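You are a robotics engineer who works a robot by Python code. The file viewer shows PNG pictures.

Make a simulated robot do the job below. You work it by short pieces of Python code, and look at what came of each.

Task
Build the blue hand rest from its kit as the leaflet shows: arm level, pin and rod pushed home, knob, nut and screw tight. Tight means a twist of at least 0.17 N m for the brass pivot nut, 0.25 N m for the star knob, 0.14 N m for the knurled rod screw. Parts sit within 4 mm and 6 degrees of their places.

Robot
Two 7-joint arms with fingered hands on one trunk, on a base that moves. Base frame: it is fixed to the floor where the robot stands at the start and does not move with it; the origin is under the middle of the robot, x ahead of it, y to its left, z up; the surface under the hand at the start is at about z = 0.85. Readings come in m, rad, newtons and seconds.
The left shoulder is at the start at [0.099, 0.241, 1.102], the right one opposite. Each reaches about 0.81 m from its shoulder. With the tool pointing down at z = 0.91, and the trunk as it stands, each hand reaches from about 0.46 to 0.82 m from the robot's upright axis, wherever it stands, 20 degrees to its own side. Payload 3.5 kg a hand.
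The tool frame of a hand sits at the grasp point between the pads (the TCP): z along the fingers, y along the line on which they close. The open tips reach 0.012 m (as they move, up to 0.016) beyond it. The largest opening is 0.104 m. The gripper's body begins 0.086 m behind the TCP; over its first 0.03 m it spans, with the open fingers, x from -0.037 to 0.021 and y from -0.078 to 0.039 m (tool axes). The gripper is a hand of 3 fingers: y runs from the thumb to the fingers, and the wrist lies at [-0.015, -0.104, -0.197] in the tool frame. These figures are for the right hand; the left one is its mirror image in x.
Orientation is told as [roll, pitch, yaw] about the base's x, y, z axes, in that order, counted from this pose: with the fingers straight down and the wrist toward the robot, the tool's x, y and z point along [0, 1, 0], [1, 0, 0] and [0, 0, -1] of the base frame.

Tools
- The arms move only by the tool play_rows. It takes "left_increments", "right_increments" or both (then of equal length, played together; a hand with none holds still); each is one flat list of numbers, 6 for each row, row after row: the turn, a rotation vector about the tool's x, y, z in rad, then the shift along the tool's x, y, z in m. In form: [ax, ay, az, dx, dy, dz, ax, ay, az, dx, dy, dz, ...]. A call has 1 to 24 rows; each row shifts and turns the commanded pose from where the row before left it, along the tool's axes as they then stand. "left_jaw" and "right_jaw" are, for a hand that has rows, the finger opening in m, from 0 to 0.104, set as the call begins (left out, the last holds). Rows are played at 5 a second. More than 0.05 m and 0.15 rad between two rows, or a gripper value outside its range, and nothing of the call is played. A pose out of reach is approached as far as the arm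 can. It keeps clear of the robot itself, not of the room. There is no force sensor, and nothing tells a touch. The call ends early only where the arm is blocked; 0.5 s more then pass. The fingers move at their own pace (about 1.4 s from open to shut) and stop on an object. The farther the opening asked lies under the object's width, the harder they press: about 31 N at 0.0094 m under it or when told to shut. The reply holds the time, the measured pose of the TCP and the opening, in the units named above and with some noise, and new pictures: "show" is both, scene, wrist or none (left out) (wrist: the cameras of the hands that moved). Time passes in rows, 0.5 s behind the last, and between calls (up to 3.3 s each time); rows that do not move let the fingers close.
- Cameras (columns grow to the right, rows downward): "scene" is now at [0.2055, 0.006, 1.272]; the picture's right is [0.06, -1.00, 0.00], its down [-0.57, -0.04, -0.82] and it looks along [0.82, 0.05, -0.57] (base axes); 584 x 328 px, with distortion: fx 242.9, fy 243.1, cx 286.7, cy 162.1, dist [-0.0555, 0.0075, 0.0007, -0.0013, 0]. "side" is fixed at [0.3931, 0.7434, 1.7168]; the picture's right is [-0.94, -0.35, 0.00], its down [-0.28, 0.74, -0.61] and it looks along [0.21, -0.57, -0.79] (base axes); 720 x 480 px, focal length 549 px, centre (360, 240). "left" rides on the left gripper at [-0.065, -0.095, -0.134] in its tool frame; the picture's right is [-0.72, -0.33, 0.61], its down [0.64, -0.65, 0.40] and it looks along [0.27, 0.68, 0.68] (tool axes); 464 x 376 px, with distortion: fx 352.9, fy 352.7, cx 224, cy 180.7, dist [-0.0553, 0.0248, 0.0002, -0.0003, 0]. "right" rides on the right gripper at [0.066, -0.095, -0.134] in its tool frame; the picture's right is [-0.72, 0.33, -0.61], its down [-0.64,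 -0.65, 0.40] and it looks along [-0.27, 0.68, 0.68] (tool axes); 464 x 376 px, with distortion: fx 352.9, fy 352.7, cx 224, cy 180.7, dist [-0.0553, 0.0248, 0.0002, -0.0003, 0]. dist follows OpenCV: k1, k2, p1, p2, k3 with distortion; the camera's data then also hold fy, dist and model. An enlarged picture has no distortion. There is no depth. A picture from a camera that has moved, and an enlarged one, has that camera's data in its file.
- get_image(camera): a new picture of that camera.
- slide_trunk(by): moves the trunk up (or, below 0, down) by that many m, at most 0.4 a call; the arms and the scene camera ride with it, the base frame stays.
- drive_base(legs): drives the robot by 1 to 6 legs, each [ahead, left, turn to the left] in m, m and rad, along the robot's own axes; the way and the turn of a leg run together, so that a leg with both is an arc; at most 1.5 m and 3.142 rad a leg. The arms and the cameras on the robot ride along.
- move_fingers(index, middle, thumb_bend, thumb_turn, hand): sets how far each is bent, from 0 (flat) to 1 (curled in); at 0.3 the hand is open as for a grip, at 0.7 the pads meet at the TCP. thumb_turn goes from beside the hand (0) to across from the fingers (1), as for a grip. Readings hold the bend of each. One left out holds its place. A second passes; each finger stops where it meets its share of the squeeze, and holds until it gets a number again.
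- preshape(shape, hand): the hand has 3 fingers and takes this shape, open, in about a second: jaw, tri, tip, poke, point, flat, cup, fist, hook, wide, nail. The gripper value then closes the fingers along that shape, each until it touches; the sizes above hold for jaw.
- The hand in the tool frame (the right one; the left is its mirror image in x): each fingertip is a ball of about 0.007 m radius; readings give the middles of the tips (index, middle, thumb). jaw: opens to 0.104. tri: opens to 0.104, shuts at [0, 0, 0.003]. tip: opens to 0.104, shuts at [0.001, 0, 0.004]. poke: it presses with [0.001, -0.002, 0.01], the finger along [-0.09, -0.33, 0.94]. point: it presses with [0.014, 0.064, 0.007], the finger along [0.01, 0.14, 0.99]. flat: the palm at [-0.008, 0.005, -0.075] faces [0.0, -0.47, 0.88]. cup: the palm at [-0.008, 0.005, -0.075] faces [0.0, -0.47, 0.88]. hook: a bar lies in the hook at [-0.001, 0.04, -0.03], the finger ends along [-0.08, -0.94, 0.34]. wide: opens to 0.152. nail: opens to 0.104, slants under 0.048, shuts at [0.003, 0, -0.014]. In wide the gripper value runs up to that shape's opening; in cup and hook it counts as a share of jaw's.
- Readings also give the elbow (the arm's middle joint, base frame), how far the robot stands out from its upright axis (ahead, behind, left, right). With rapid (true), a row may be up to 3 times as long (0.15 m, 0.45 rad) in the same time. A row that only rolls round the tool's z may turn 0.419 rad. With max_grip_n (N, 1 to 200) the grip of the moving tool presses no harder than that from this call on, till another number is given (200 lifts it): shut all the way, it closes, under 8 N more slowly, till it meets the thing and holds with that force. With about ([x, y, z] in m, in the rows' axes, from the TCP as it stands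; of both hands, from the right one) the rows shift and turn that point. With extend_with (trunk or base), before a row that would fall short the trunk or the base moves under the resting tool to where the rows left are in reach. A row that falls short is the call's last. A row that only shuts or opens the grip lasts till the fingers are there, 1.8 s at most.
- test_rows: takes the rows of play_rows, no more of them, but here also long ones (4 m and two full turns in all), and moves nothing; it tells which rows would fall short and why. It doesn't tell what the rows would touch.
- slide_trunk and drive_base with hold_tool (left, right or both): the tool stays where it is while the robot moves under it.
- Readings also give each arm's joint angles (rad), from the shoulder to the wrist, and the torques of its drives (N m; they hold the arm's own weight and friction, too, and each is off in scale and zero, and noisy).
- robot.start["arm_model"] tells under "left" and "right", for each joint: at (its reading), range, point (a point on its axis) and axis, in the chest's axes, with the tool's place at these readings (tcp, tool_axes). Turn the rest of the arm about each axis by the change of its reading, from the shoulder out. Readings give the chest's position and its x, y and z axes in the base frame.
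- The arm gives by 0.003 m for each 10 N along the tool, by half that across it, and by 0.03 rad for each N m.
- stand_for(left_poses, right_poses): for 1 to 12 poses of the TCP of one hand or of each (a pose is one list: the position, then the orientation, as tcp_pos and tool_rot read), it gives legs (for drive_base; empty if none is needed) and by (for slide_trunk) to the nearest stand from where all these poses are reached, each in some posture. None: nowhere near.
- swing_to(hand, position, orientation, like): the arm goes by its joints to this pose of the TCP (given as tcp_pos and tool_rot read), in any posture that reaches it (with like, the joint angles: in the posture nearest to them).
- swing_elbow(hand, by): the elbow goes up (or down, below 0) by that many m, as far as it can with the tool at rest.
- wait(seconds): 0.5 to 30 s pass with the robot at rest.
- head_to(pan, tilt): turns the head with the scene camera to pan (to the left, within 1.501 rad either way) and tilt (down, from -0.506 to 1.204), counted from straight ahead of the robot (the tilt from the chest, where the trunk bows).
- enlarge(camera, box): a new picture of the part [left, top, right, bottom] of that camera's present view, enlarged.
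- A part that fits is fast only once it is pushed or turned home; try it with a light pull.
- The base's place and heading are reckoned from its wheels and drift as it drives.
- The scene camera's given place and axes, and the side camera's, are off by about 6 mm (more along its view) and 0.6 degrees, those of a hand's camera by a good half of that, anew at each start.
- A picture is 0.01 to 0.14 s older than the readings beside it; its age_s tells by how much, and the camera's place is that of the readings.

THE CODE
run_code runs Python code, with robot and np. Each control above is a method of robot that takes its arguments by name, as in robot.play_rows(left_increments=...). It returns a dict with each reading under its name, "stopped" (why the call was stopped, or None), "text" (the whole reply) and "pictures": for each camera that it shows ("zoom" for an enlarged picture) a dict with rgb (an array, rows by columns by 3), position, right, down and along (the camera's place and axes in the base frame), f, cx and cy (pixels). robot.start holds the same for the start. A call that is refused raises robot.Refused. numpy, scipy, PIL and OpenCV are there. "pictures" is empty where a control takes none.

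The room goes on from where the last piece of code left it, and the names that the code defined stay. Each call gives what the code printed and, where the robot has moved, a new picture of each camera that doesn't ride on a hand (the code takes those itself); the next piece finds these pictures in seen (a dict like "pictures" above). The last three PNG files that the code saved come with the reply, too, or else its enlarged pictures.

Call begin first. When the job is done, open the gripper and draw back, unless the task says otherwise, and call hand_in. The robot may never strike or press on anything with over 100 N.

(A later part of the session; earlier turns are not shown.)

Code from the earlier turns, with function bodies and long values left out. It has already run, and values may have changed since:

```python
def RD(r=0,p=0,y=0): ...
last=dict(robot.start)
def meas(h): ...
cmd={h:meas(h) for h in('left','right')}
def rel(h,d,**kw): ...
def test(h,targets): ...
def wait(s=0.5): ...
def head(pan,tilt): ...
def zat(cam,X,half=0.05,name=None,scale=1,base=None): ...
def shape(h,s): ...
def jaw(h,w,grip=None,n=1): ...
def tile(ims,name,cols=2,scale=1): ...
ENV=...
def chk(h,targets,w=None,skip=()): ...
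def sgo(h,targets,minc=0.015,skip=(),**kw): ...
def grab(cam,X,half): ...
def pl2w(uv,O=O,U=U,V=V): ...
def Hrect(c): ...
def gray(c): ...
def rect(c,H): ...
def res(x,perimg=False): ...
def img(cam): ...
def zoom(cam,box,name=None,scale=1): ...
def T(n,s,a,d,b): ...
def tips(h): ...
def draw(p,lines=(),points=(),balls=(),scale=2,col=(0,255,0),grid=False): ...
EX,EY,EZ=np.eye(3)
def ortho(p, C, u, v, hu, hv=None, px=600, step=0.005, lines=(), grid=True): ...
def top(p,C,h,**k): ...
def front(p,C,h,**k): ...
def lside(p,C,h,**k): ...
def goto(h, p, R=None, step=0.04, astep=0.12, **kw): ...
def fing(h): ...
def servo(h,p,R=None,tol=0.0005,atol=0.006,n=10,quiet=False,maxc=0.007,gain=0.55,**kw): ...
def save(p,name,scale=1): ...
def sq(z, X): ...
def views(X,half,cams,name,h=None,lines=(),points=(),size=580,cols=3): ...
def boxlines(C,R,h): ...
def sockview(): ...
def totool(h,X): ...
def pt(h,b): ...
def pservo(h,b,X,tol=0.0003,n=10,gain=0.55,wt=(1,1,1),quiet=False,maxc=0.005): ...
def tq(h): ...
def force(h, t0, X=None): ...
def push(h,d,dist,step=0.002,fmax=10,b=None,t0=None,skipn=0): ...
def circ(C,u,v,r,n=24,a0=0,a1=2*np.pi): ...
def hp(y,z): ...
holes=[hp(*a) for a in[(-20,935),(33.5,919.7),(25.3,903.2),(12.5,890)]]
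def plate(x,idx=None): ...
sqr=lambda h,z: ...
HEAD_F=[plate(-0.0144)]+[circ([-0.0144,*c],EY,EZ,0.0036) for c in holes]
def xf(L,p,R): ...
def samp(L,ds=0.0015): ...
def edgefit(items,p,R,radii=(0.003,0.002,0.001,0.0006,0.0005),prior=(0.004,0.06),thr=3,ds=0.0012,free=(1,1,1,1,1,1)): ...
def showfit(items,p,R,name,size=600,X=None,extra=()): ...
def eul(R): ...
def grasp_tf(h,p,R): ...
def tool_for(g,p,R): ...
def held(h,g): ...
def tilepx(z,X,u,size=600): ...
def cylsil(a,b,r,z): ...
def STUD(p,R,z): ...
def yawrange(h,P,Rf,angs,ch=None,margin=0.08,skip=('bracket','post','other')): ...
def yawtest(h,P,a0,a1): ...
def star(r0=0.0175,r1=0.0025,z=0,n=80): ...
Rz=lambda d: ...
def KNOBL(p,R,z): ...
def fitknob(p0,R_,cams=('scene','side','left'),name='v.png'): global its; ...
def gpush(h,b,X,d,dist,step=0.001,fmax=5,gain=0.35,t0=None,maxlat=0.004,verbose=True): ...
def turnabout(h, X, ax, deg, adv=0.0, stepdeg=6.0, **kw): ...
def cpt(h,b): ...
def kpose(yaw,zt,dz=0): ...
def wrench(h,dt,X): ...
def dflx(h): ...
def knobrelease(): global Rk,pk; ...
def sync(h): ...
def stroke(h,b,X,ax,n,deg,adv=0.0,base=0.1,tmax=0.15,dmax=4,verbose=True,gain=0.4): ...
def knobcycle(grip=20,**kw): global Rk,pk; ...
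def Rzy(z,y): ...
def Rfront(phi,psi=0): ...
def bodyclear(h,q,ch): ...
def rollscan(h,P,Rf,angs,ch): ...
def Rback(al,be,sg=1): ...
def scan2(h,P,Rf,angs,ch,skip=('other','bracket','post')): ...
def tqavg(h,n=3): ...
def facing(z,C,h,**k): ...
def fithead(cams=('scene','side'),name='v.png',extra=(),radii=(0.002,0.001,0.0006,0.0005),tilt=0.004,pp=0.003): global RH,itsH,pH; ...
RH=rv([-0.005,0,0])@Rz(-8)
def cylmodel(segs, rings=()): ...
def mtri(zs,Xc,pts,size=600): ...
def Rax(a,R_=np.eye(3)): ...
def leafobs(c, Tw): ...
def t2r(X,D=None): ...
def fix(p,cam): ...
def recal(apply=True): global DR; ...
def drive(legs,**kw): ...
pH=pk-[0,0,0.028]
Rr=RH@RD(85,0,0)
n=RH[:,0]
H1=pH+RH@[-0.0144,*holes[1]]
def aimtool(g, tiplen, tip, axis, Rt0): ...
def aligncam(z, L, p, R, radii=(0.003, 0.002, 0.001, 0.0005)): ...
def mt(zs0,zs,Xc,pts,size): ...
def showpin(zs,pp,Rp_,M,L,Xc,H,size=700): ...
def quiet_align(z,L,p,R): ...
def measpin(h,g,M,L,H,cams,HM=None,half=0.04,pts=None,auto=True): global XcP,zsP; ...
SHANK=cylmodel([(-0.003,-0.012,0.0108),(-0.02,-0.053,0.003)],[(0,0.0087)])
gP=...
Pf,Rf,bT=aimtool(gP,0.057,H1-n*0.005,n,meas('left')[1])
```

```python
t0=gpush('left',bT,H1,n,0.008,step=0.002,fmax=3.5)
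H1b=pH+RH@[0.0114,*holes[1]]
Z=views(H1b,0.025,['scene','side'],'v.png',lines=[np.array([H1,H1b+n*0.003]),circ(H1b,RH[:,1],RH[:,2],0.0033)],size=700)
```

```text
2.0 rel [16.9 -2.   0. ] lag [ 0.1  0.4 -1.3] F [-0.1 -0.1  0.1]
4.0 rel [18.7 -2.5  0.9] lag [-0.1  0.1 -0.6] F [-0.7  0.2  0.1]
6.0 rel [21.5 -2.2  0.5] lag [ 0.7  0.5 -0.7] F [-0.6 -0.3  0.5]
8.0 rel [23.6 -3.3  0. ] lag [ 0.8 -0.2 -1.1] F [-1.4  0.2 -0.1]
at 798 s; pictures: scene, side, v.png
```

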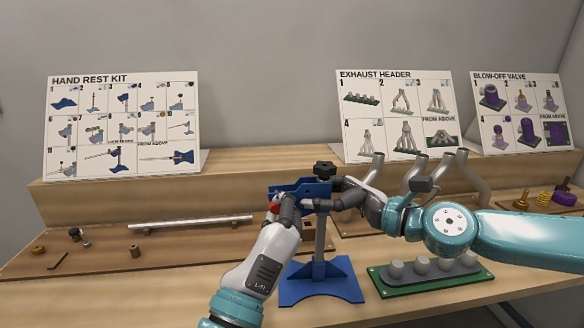

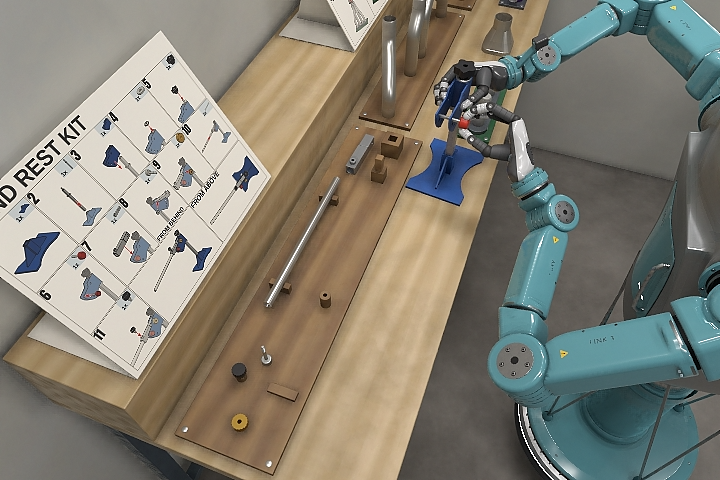

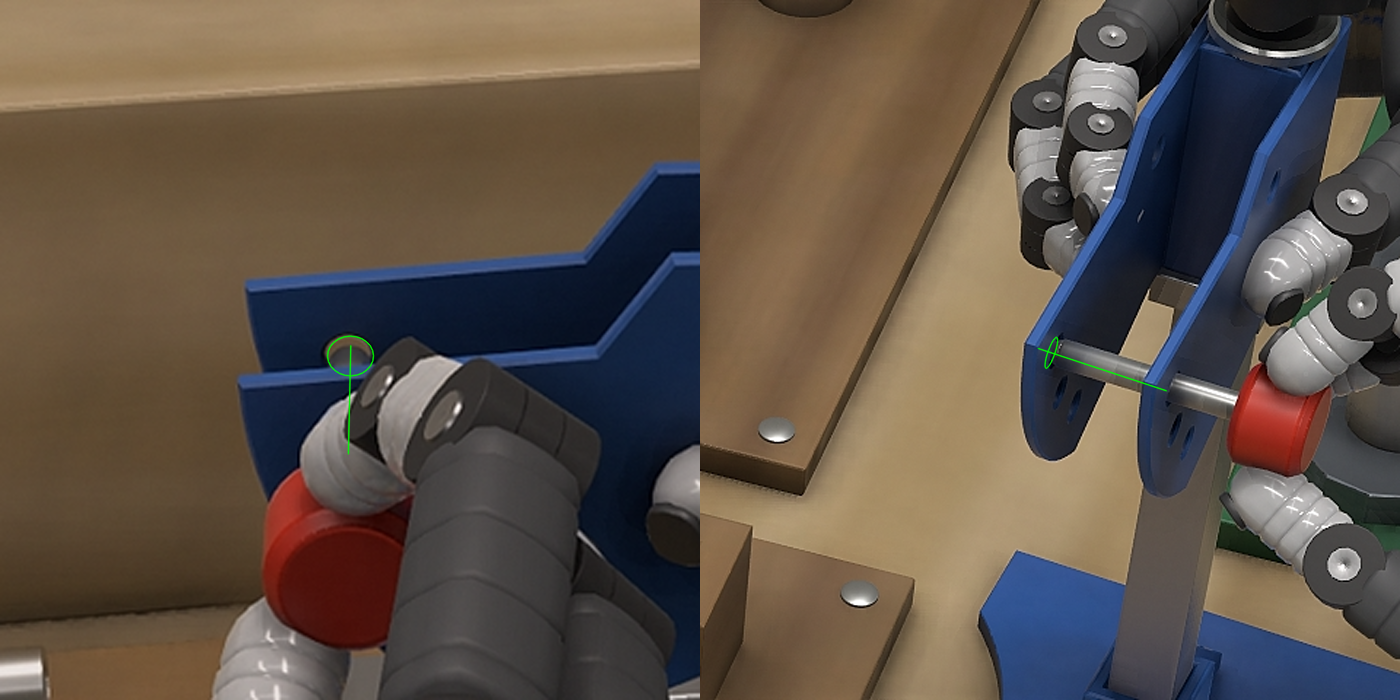

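```python
gpush('left',bT,H1,n,0.024,step=0.0015,fmax=9,t0=t0,gain=0.25)
Z=views(H1,0.035,['scene','side','right'],'v.png');fing('left')
```

```text
1.5 rel [25.5 -3.4  0.3] lag [ 1.2 -0.3 -0.8] F [-1.5  0.2 -0.1]
3.0 rel [27.  -1.6  1. ] lag [ 1.2  1.6 -0.1] F [-1.  -0.   0.3]
4.5 rel [27.6 -3.9 -0.3] lag [ 0.4 -0.  -1.2] F [-0.6 -0.1  0.5]
6.0 rel [28.9 -3.3  0.1] lag [ 0.2  0.6 -0.9] F [-1.   0.1  0.7]
7.5 rel [31.5 -4.   0.6] lag [ 1.3  0.1 -0.5] F [-1.4  0.4  0.4]
9.0 rel [32.7 -3.1  1. ] lag [ 1.   1.  -0.1] F [-1.1 -0.   0.6]
10.5 rel [33.3 -4.5  0. ] lag [ 0.1 -0.  -0.8] F [-1.   0.6  1. ]
12.0 rel [36.2 -4.6 -0. ] lag [ 1.5 -0.1 -0.9] F [-1.6  0.9  0.8]
13.5 rel [35.6 -4.8 -0.3] lag [-0.6 -0.2 -1.3] F [-1.3  0.8  0.8]
15.0 rel [38.6 -5.6  0.4] lag [ 0.9 -0.8 -0.7] F [-1.4  1.   0.8]
16.5 rel [38.5 -4.3 -0.5] lag [-0.7  0.3 -1.7] F [-3.   1.5  0.3]
18.0 rel [40.3 -4.   0.6] lag [-0.4  0.8 -0.8] F [-3.3  0.8  1.1]
19.5 rel [41.8 -5.5  0.8] lag [-0.4 -0.2 -0.4] F [-4.9  1.6  1.3]
21.0 rel [41.2 -4.5  1.6] lag [-2.5  0.9  0.5] F [-5.3  0.3  1.3]
22.5 rel [41.7 -4.7  1.6] lag [-3.4  0.9  0.7] F [-5.9  1.5  2.3]
24.0 rel [41.8 -6.5  1.2] lag [-4.8 -0.6  0.5] F [-8.5  2.   2. ]
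left w 0.0128 tips [ -9.4  10.3   4.1   7.4  12.5   2.8   0.4 -16.4   2.9] bend [0.68, 0.66, 0.63, 1.0]
at 806 s; pictures: scene, side, v.png
```

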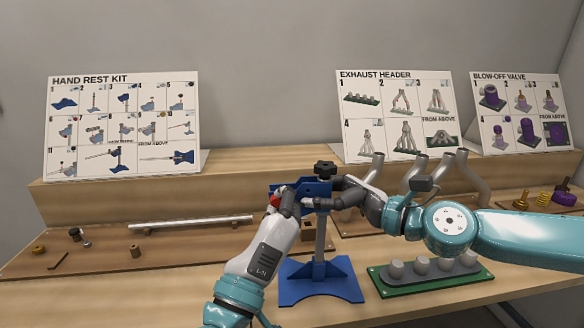

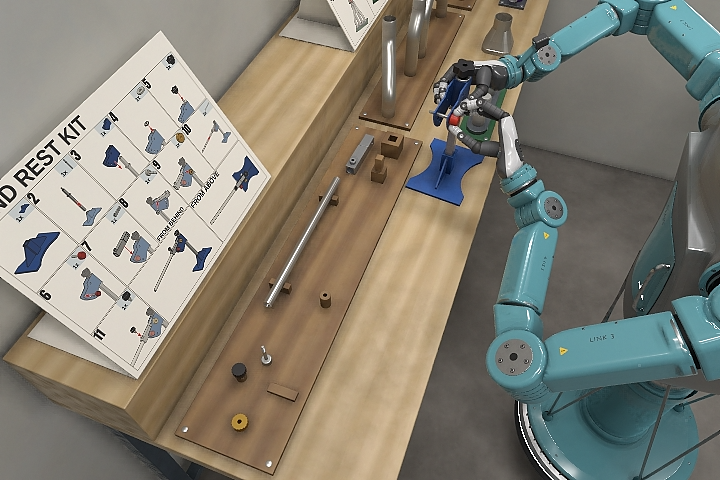

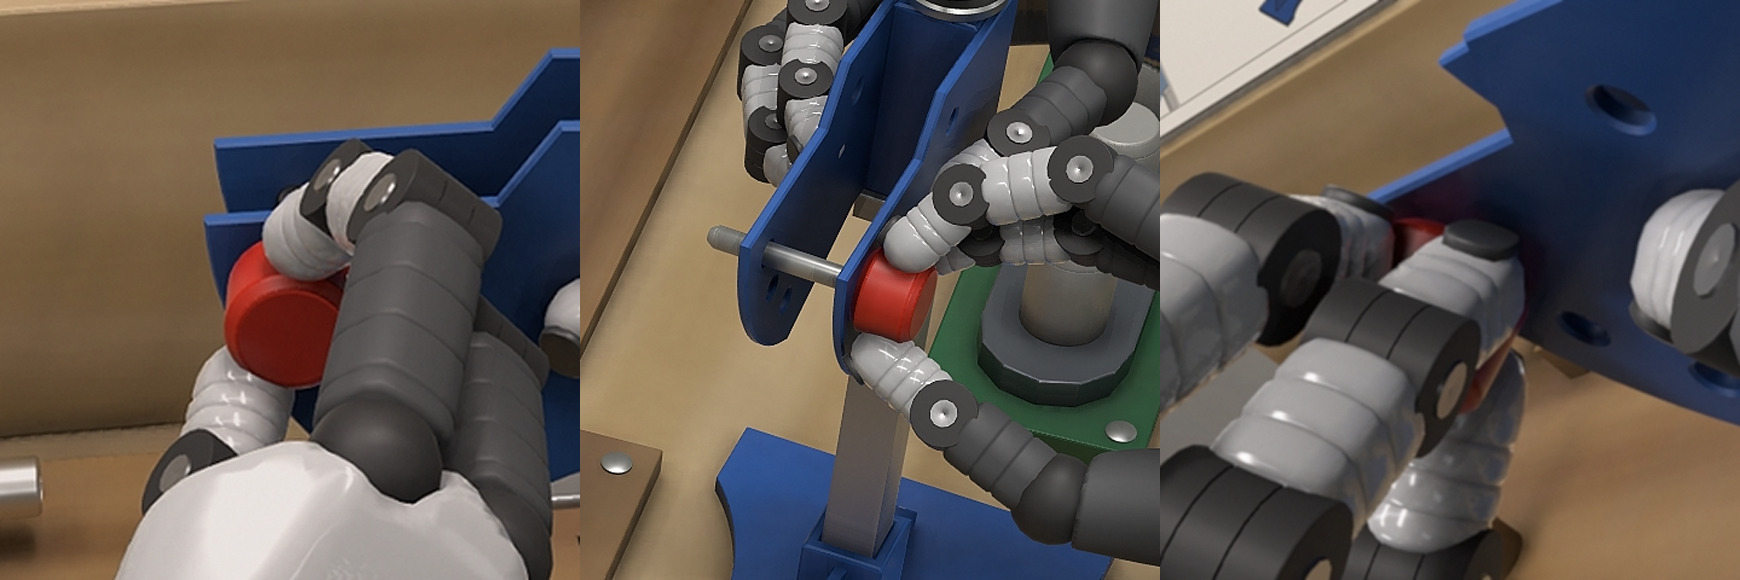

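```python
rel('left',-n*0.004,step=0.002,quiet=True)
jaw('left',0.04);wait(0.7);sync('left')
rel('left',-n*0.045,step=0.008)
wait(0.5);fithead(name=None,tilt=0.006,pp=0.002,radii=(0.003,0.002,0.001,0.0005))
n=RH[:,0];H1=pH+RH@[-0.0144,*holes[1]]
def inhead(z):
    q=dict(z);q['position']=RH.T@(z['position']-pH)
    for k in('right','down','along'): q[k]=RH.T@z[k]
    return q
def pinview(name='v.png',c=holes[1]):
    C=pH+RH@[0,*c];o=[]
    z=inhead(zat('side',C,0.035));d=np.array([0,*c])-z['position'];d[0]=0;d/=np.linalg.norm(d);v=np.cross(-EX,d);v*=np.sign(v[2])
    o.append(ortho(z,[0,*c],-EX,v,0.04,hv=0.02,px=1400,step=0.005))
    tile(o,name,1)
pinview()
Z=views(H1,0.025,['scene','right','left'],'w.png')
```

```text
left pos [ 0.4542 -0.0432  1.0634] rpy [ 91.6 -54.9 -97.6] err mm [ 0.3  2.6 -0.8] deg [ 0.2 -0.   0. ] w 0.0412 q [ 1.13  0.37 -1.39  2.18 -1.03 -1.08  0.81]
head [ 0.515  -0.1327  1.0955] [-0.49 -0.45 -6.65] (435, 0.12)
at 811 s; pictures: scene, side, v.png, w.png
```

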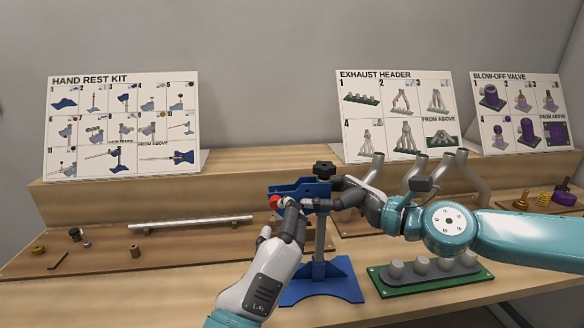

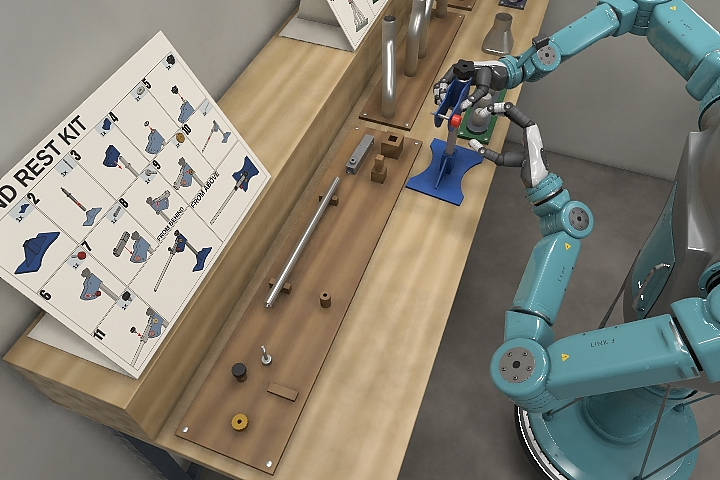

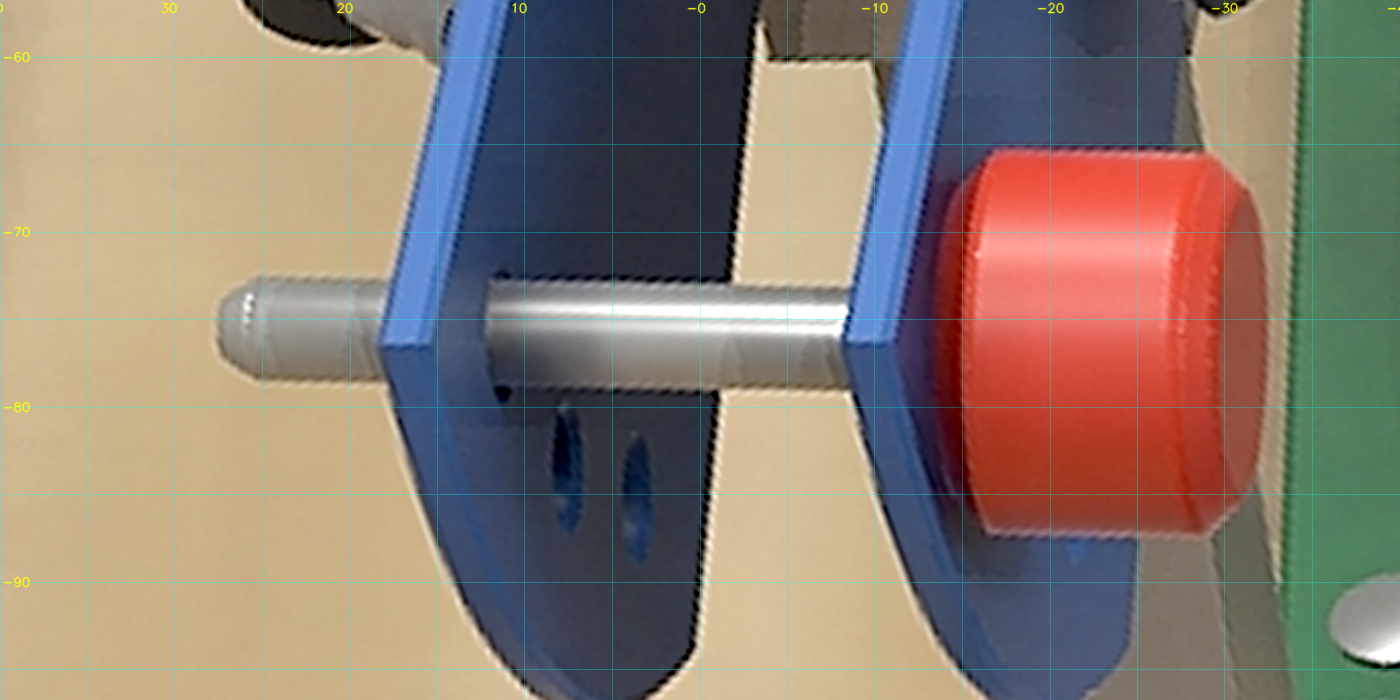

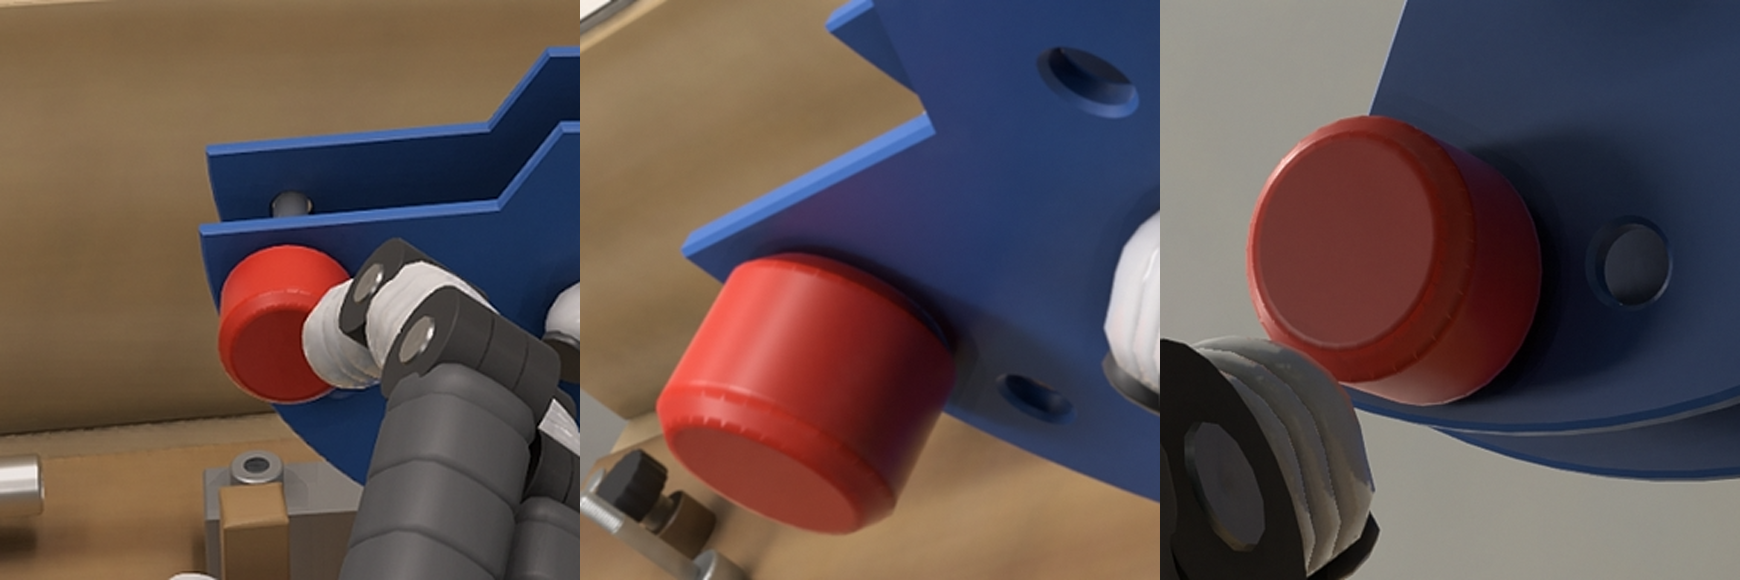

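```python
jaw('left',0.0,grip=10);wait(0.7);fing('left')
bF=np.mean(last['left_fingertips'],0)+[0,0,0.007]
face=pH+RH@[-0.031,*holes[1]]
pservo('left',bF,face-n*0.006,tol=0.0007,n=5)
t0=gpush('left',bF,face,n,0.022,step=0.0015,fmax=12,gain=0.2)
zp=zat('side',H1,0.035)
rel('left',-n*0.03,step=0.004);wait(0.5)
fithead(name=None,tilt=0.006,pp=0.002,radii=(0.003,0.002,0.001,0.0005));n=RH[:,0];H1=pH+RH@[-0.0144,*holes[1]]
pinview();save(zp,'w.png',1.3)
```

```text
left w 0.0 tips [-8.   3.2  4.  10.4  3.2  3.8  1.7 -2.8  2.6] bend [0.71, 0.71, 0.71, 1.0]
point off mm [-0.63  0.2   0.16] n 4
1.5 rel [-4.9 -0.1 -1.6] lag [0.5 1.3 0.1] F [-1.2  0.9 -0.6]
3.0 rel [-5.2 -0.  -0.8] lag [-1.3  1.4  0.6] F [-1.3  1.  -0.8]
4.5 rel [-2.  -0.8 -1. ] lag [0.4 0.7 0.2] F [ 0.4 -0.7  0.3]
6.0 rel [0.4 0.4 0.2] lag [1.3 1.9 1.2] F [-3.7  0.9 -0.5]
7.5 rel [ 0.3 -1.6 -0.8] lag [-0.3  0.1  0.2] F [-5.1  0.9 -0.7]
9.0 rel [ 0.7 -1.  -0.3] lag [-1.4  0.6  0.6] F [-5.8  0.3  0. ]
10.5 rel [ 1.  -1.3  0.1] lag [-2.6  0.3  0.9] F [-9.1  0.9 -1. ]
12.0 rel [ 2.5 -1.9 -0.1] lag [-2.6 -0.3  0.7] F [-9.3  1.4 -0.3]
13.5 rel [ 2.8 -2.   0.8] lag [-3.8 -0.5  1.6] F [-10.9   1.2  -0.4]
15.0 rel [ 3.9 -1.7 -0.2] lag [-4.3 -0.4  0.7] F [-11.7   0.8  -0.5]
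16.5 rel [ 5.  -0.5  0.6] lag [-4.7  0.7  1.4] F [-13.    1.2  -0.8]
force limit
left pos [ 0.4642 -0.0418  1.0631] rpy [ 91.6 -54.9 -97.6] err mm [0.6 1.6 0.7] deg [0.2 0.  0. ] w 0.0 q [ 1.14  0.38 -1.39  2.15 -1.03 -1.06  0.85]
head [ 0.5148 -0.1337  1.0954] [-0.12 -0.74 -8.35] (441, 0.12)
at 826 s; pictures: scene, side, v.png, w.png
```

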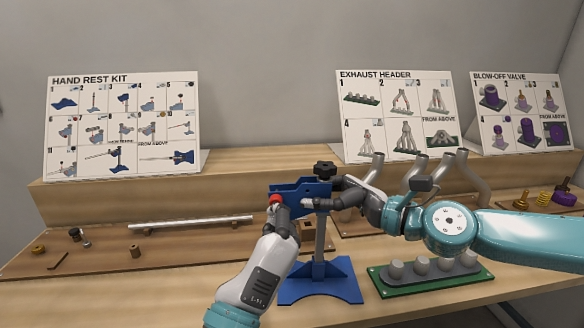

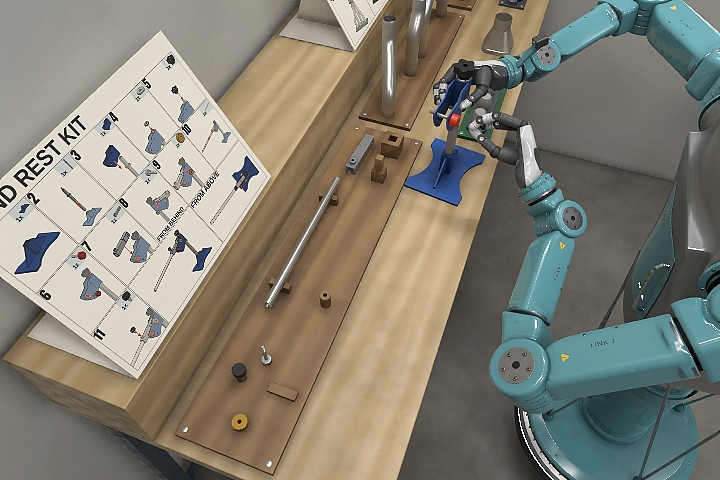

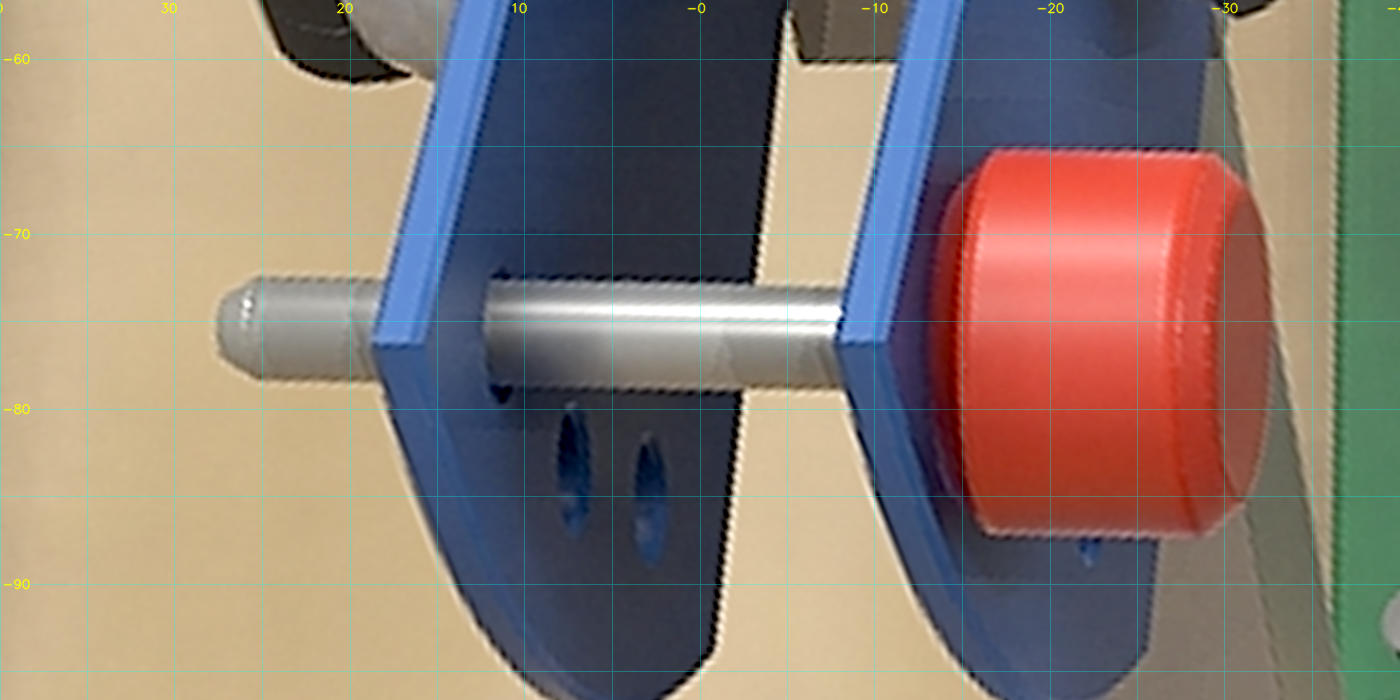

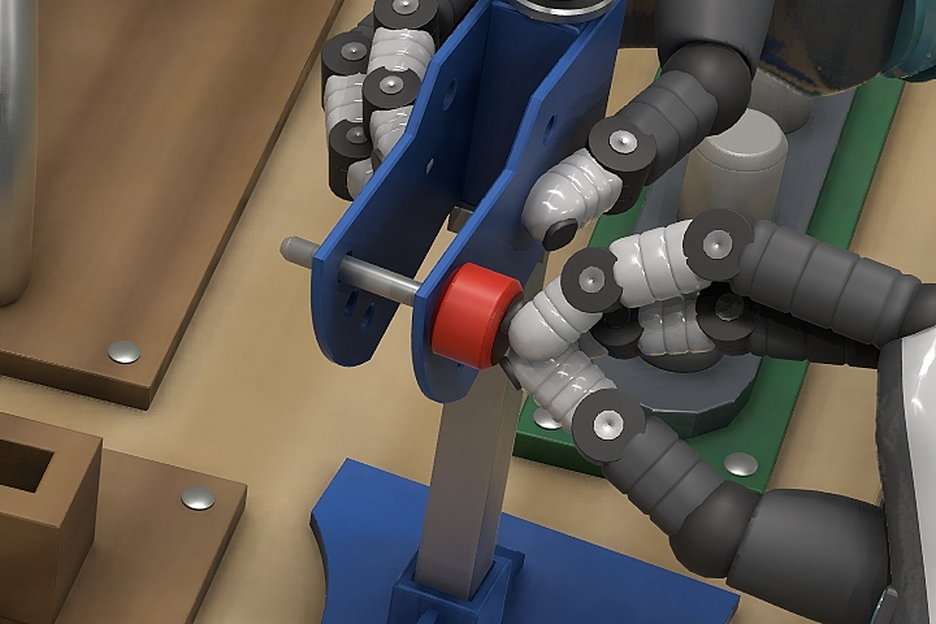

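```python
jaw('left',0.04);wait(0.7)
Rf=Rfront(35,eul(RH)[2]);Pf=pH+RH@[-0.0245,*holes[1]]-Rf@[0,0.001,0.0035]
goto('left',Pf-n*0.015,Rf,step=0.006,n=3);goto('left',Pf,Rf,step=0.004,n=4)
jaw('left',0.0,grip=10);wait(1);fing('left')
rel('left',-n*0.001,quiet=True);t0=tq('left')
push('left',-n,0.006,0.001,fmax=3.0,t0=t0)
fithead(name=None,tilt=0.006,pp=0.002,radii=(0.003,0.002,0.001,0.0005));pinview()
```

```text
left at [ 0.4842 -0.0438  1.0637] off mm [-0.68  0.53 -1.16] deg [-0.06  0.    0.04] cmd off [-1.5 -1.3 -0.7] n 2
left at [ 0.4992 -0.0458  1.0644] off mm [-0.52  0.71 -0.66] deg [-0.06  0.    0.04] cmd off [-0.4 -0.8 -0.3] n 3
left w 0.0183 tips [ -8.1  18.4   2.6   9.1  14.5   4.6  -0.5 -14.7   1.8] bend [0.62, 0.65, 0.64, 1.0]
1.0 [ 499.4  -45.7 1065.7] lag [2.  1.3 0.9] F [ 1.   0.5 -0.1]
2.0 [ 496.1  -44.9 1064.8] lag [-0.3  2.   0. ] F [ 1.1 -0.4  0.2]
3.0 [ 496.1  -44.8 1064.8] lag [0.7 1.9 0.1] F [-0.5  0.5 -0.3]
4.0 [ 496.1  -44.4 1065.2] lag [1.7 2.2 0.5] F [-1.3  2.1 -0.5]
5.0 [ 495.7  -44.1 1065.3] lag [2.3 2.3 0.6] F [ 0.3  0.2 -0.1]
6.0 [ 494.   -44.7 1064.1] lag [ 1.6  1.6 -0.6] F [ 1.5 -1.1  0.3]
head [ 0.5151 -0.1338  1.0955] [ 0.   -0.55 -7.79] (421, 0.13)
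at 841 s; pictures: scene, side, v.png
```

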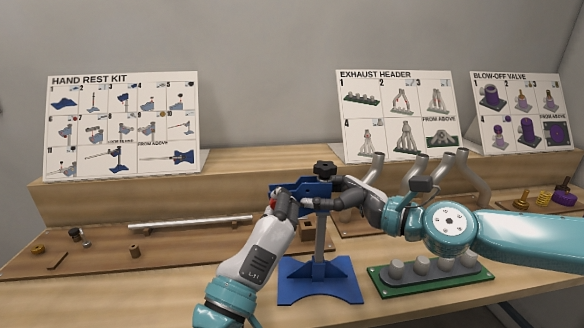

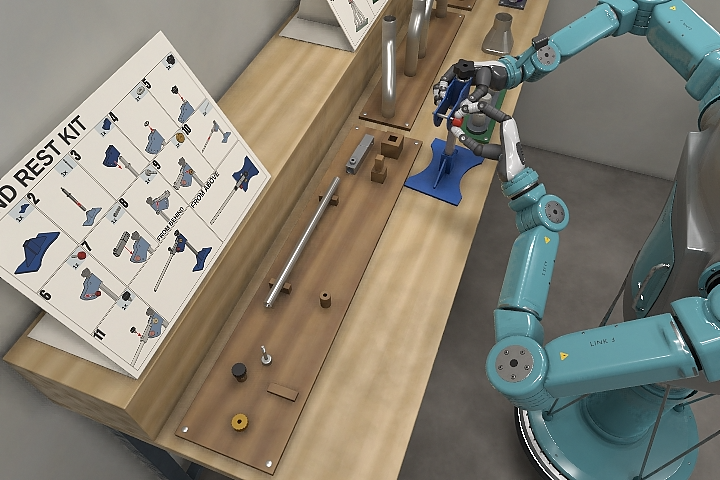

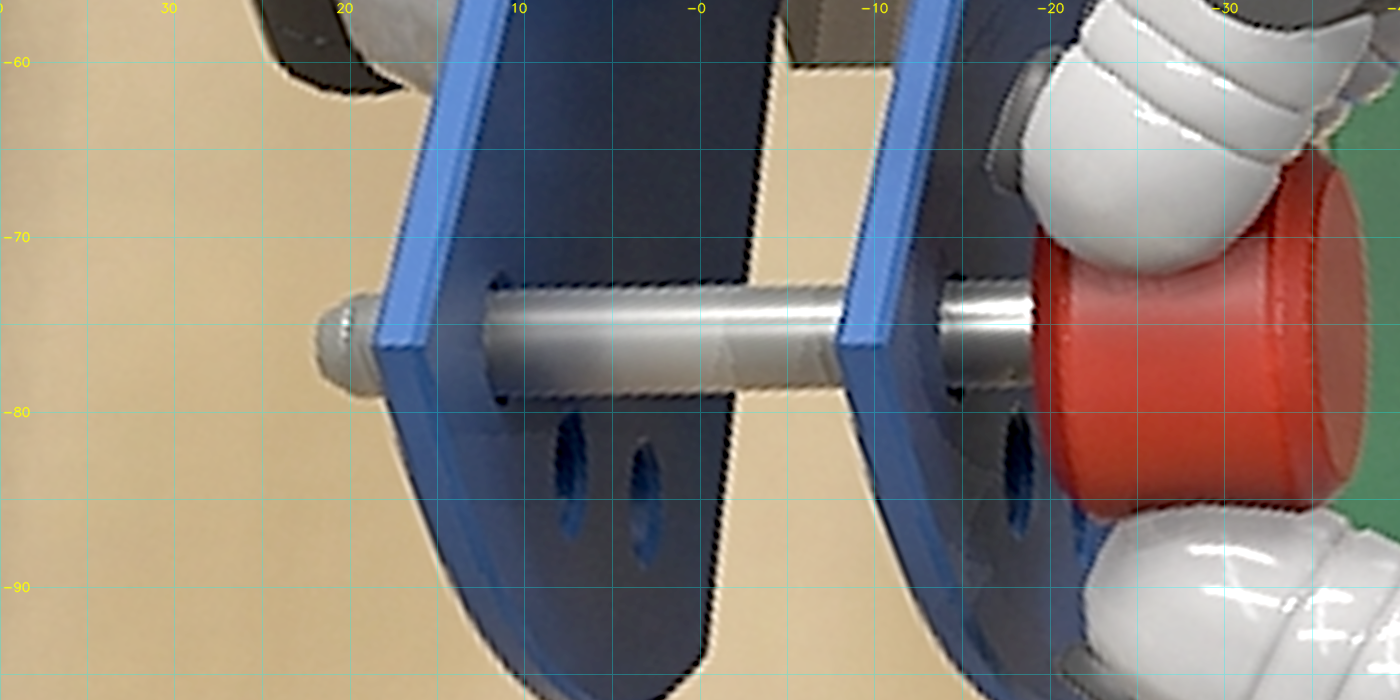

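```python
n=RH[:,0]
push('left',n,0.014,0.001,fmax=6.0)
jaw('left',0.04);wait(0.7);sync('left')
rel('left',-n*0.04,step=0.008);wait(0.5)
fithead(name=None,tilt=0.006,pp=0.002,radii=(0.003,0.002,0.001,0.0005));pinview()
```

```text
1.0 [ 493.7  -44.9 1064.2] lag [ 0.3  1.5 -0.5] F [-4.1  2.7 -1.1]
2.0 [ 493.7  -44.9 1064.2] lag [-0.7  1.6 -0.5] F [-2.9  1.8 -0.7]
3.0 [ 496.1  -45.5 1065.3] lag [0.7 1.2 0.6] F [-3.4  2.6  0. ]
4.0 [ 498.1  -45.5 1065.7] lag [1.7 1.3 1. ] F [-4.3  3.3 -0.5]
5.0 [ 497.8  -44.9 1065.1] lag [0.4 2.1 0.3] F [-4.6  3.3 -1. ]
6.0 [ 500.1  -45.1 1065.4] lag [1.7 2.  0.6] F [-3.6  2.4 -0.8]
7.0 [ 499.4  -45.4 1064.5] lag [ 0.1  1.8 -0.3] F [-4.6  2.5 -0.8]
8.0 [ 499.8  -45.6 1064.7] lag [-0.5  1.8 -0.1] F [-4.9  1.9 -0.6]
9.0 [ 500.4  -45.4 1065.5] lag [-0.9  2.1  0.7] F [-6.5  2.4 -0.9]
force limit
left pos [ 0.463  -0.0394  1.0641] rpy [ 89.9 -55.1 -98.3] err mm [ 0.1  0.8 -2.1] deg [0.  0.1 0. ] w 0.041 q [ 1.15  0.41 -1.38  2.18 -1.   -1.03  0.86]
head [ 0.5148 -0.1337  1.0956] [-0.12 -0.82 -7.93] (424, 0.13)
at 849 s; pictures: scene, side, v.png
```

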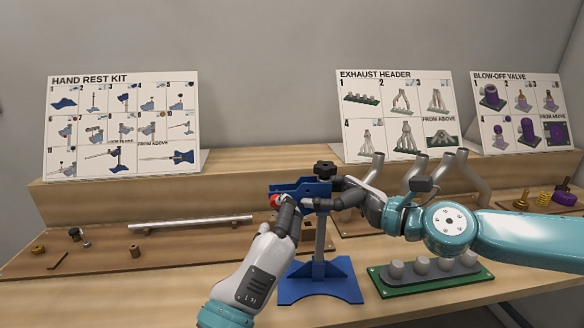

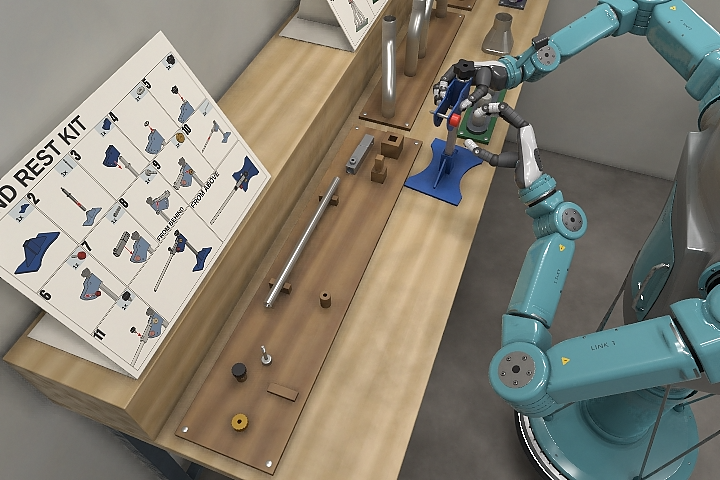

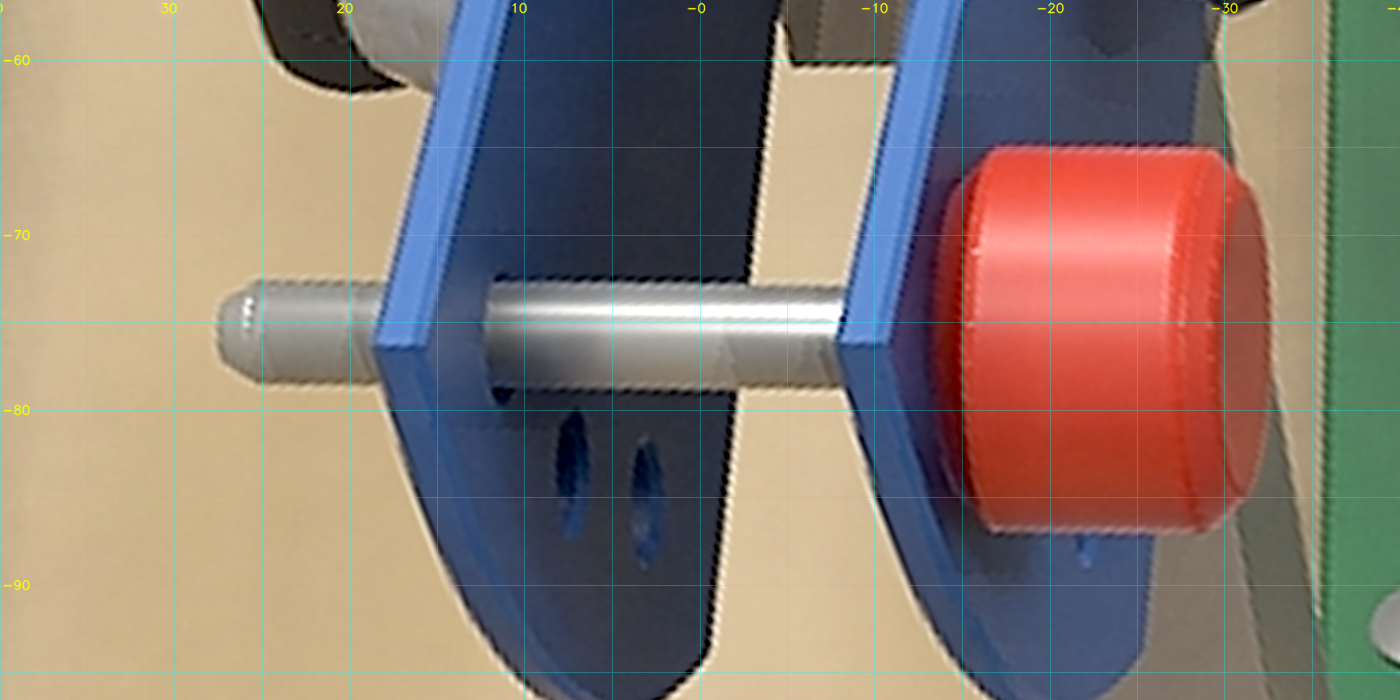

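```python
jaw('right',0.062);wait(0.7);sync('right')
rel('right',-Rr[:,2]*0.10,step=0.015,quiet=True)
sgo('right',[(np.array([0.42,-0.32,1.12]),RD(60,0,0))])
sync('left')
sgo('left',[(cmd['left'][0]+[0,0.08,0],Rf),(np.array([0.47,0.16,1.05]),Rfront(70,-15)),(np.array([0.50,0.30,1.03]),RD(-30,-30,-10))])
ENV['bracket']=([0.488,-0.157,1.02],[0.556,-0.032,1.125])
head(-0.15,0.5);wait(0.5)
C=np.array([0.712,-0.11,0.883])
zs_=zat('side',C,0.05);zc=zat('scene',C,0.05)
tile([top(zs_,C,0.07,hv=0.025,px=1400),top(zc,C,0.07,hv=0.025,px=1400)],'v.png',1)
C=np.array([0.70,-0.11,0.872]);save(front(zc,C,0.07,hv=0.025,px=1400),'w.png')
```

```text
right pos [ 0.4188 -0.3215  1.121 ] rpy [59.9 -0.3  0.2] err mm [-1.2 -1.5  1. ] deg [-0.1 -0.3  0.2] w 0.0611 q [ 1.59  1.61 -1.02  1.87  2.37 -0.93  0.52]
left pos [0.5005 0.2993 1.0299] rpy [-30.4 -30.2  -9.9] err mm [ 0.5 -0.7 -0.1] deg [-0.4 -0.1 -0.1] w 0.041 q [ 1.94  1.5  -1.66  1.96  1.98 -0.37  0.07]
at 861 s; pictures: scene, side, v.png, w.png
```

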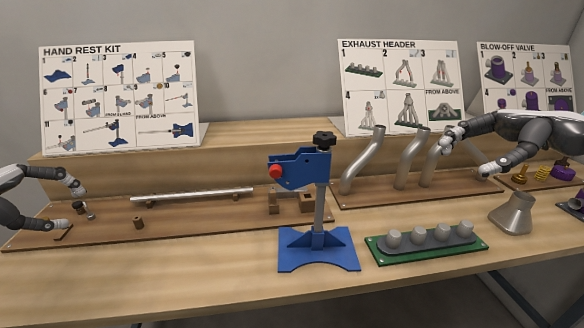

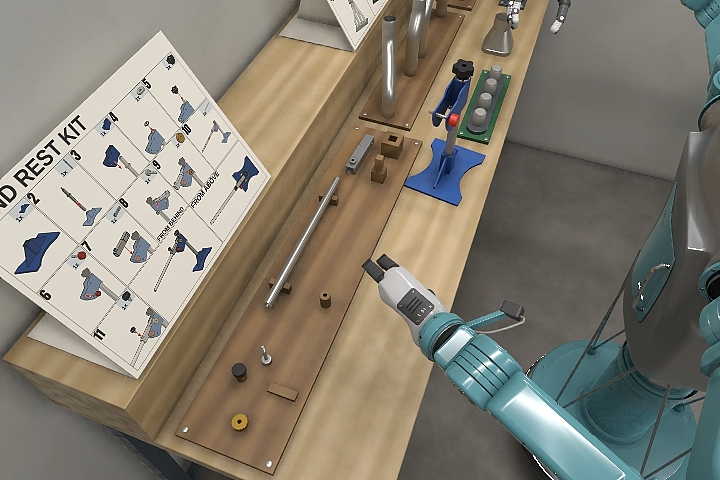

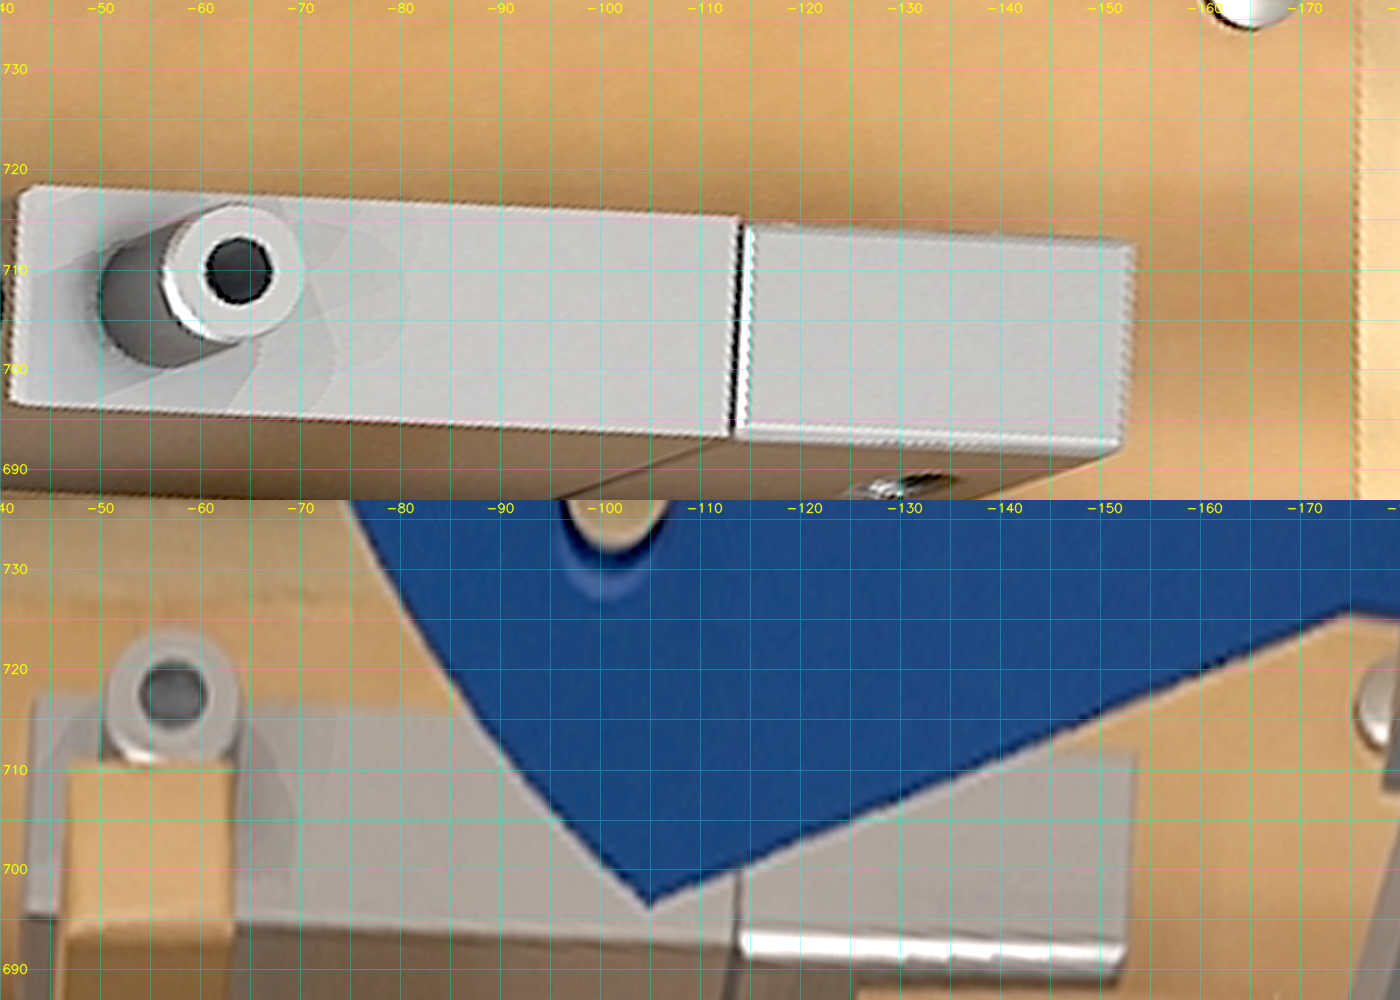

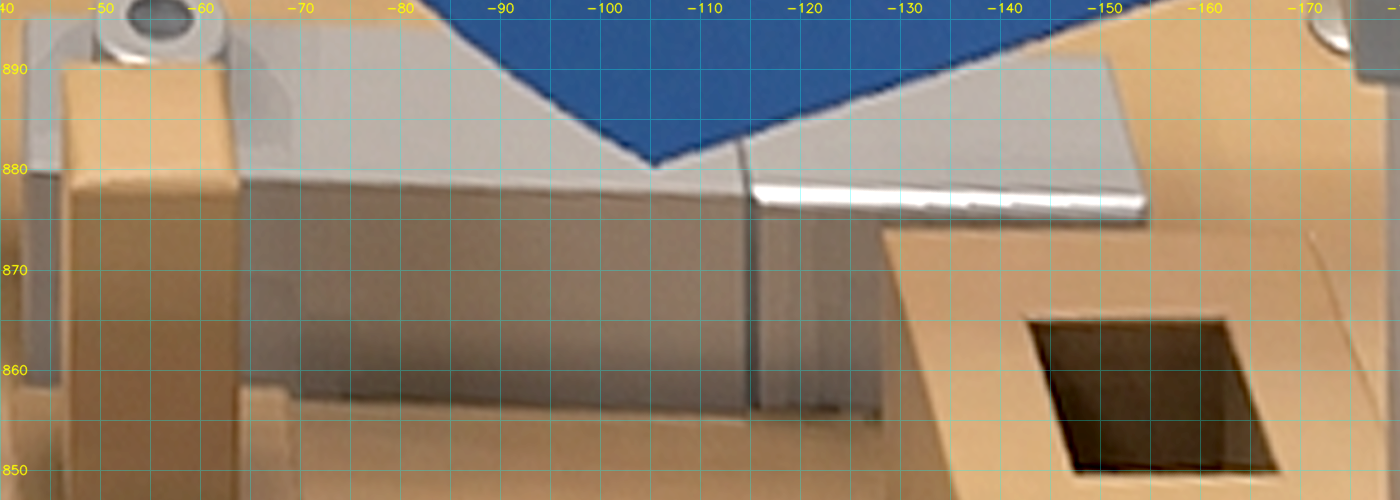

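```python
drive([[0.075,0,0]]);recal()
def handsph(h,w=0.104):
    s=1 if h=='right' else -1;y=w/2+0.007
    L=[(0.006,y,0.004,0.008),(-0.011,y,0.004,0.008),(0,-y,0.003,0.008),(0.008,min(0.062,y+0.012),-0.011,0.009),(-0.012,min(0.062,y+0.012),-0.011,0.009),(0,-min(0.058,y+0.012),-0.014,0.009),
       (0.008,min(0.064,0.034+w/3),-0.032,0.011),(-0.014,min(0.064,0.034+w/3),-0.032,0.011),(0,-(0.036+w/5),-0.04,0.011),
       (0,0.035,-0.08,0.025),(0,-(0.034+w/10),-0.06,0.016),(-0.005,-0.005,-0.105,0.03),(-0.01,-0.045,-0.115,0.032),(-0.015,-0.07,-0.15,0.04),(-0.015,-0.104,-0.197,0.052),(0.068,-0.105,-0.144,0.027),(0.03,-0.09,-0.15,0.015)]
    L=np.array(L);L[:,0]*=s;return L
ENV['peg']=([0.637,-0.057,0.85],[0.652,-0.042,0.922]);ENV['pegb']=([0.631,-0.063,0.85],[0.658,-0.036,0.892])
ENV['arm']=([0.692,-0.153,0.85],[0.718,-0.042,0.89]);ENV.pop('knob');ENV['pin']=([0.62,0.267,0.85],[0.642,0.289,0.892]);ENV['rod']=([0.711,0.02,0.85],[0.731,0.33,0.892])
ENV['bracket']=([0.495,-0.157,1.02],[0.543,-0.036,1.125]);ENV['pinH']=([0.493,-0.062,1.054],[0.556,-0.036,1.078])
shape('left','jaw');jaw('left',0.034,grip=200)
Ra=RD(-30,0,-2.5);Ga=t2r([0.7050,-0.098,0.8735]);Pa=Ga-Ra@[0.001,0,0.0037]
way=[(np.array([0.66,0.15,1.02]),Ra),(Pa+[0,0.02,0.06],Ra)]
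print(test('left',way+[(Pa,Ra)])[:300],chk('left',way+[(Pa,Ra)],skip=('arm','table')))
sgo('left',way)
```

```text
[0.0155, 0.0007, -0.003] [0.095, -0.0001, 1.1054]
drift [-0.2695  0.1957  0.3684] rms 0.13 [80, 71]
every row is in reach
left fingertips at the last pose, as now bent (base frame): [[0.727, -0.104, 0.876], [0.728, -0.089, 0.867], [0.679, -0.096, 0.874]] ((0.004, 'peg', 10), True)
left pos [ 0.7028 -0.0759  0.9354] rpy [-30.1   0.3  -2.5] err mm [-2.   0.9 -1.8] deg [-0.1  0.3 -0. ] w 0.0354 q [ 1.91  0.11 -1.79  1.06  1.44 -0.7   1.24]
at 874 s; pictures: scene, side, 1708_zoom.png, 1712_zoom.png
```

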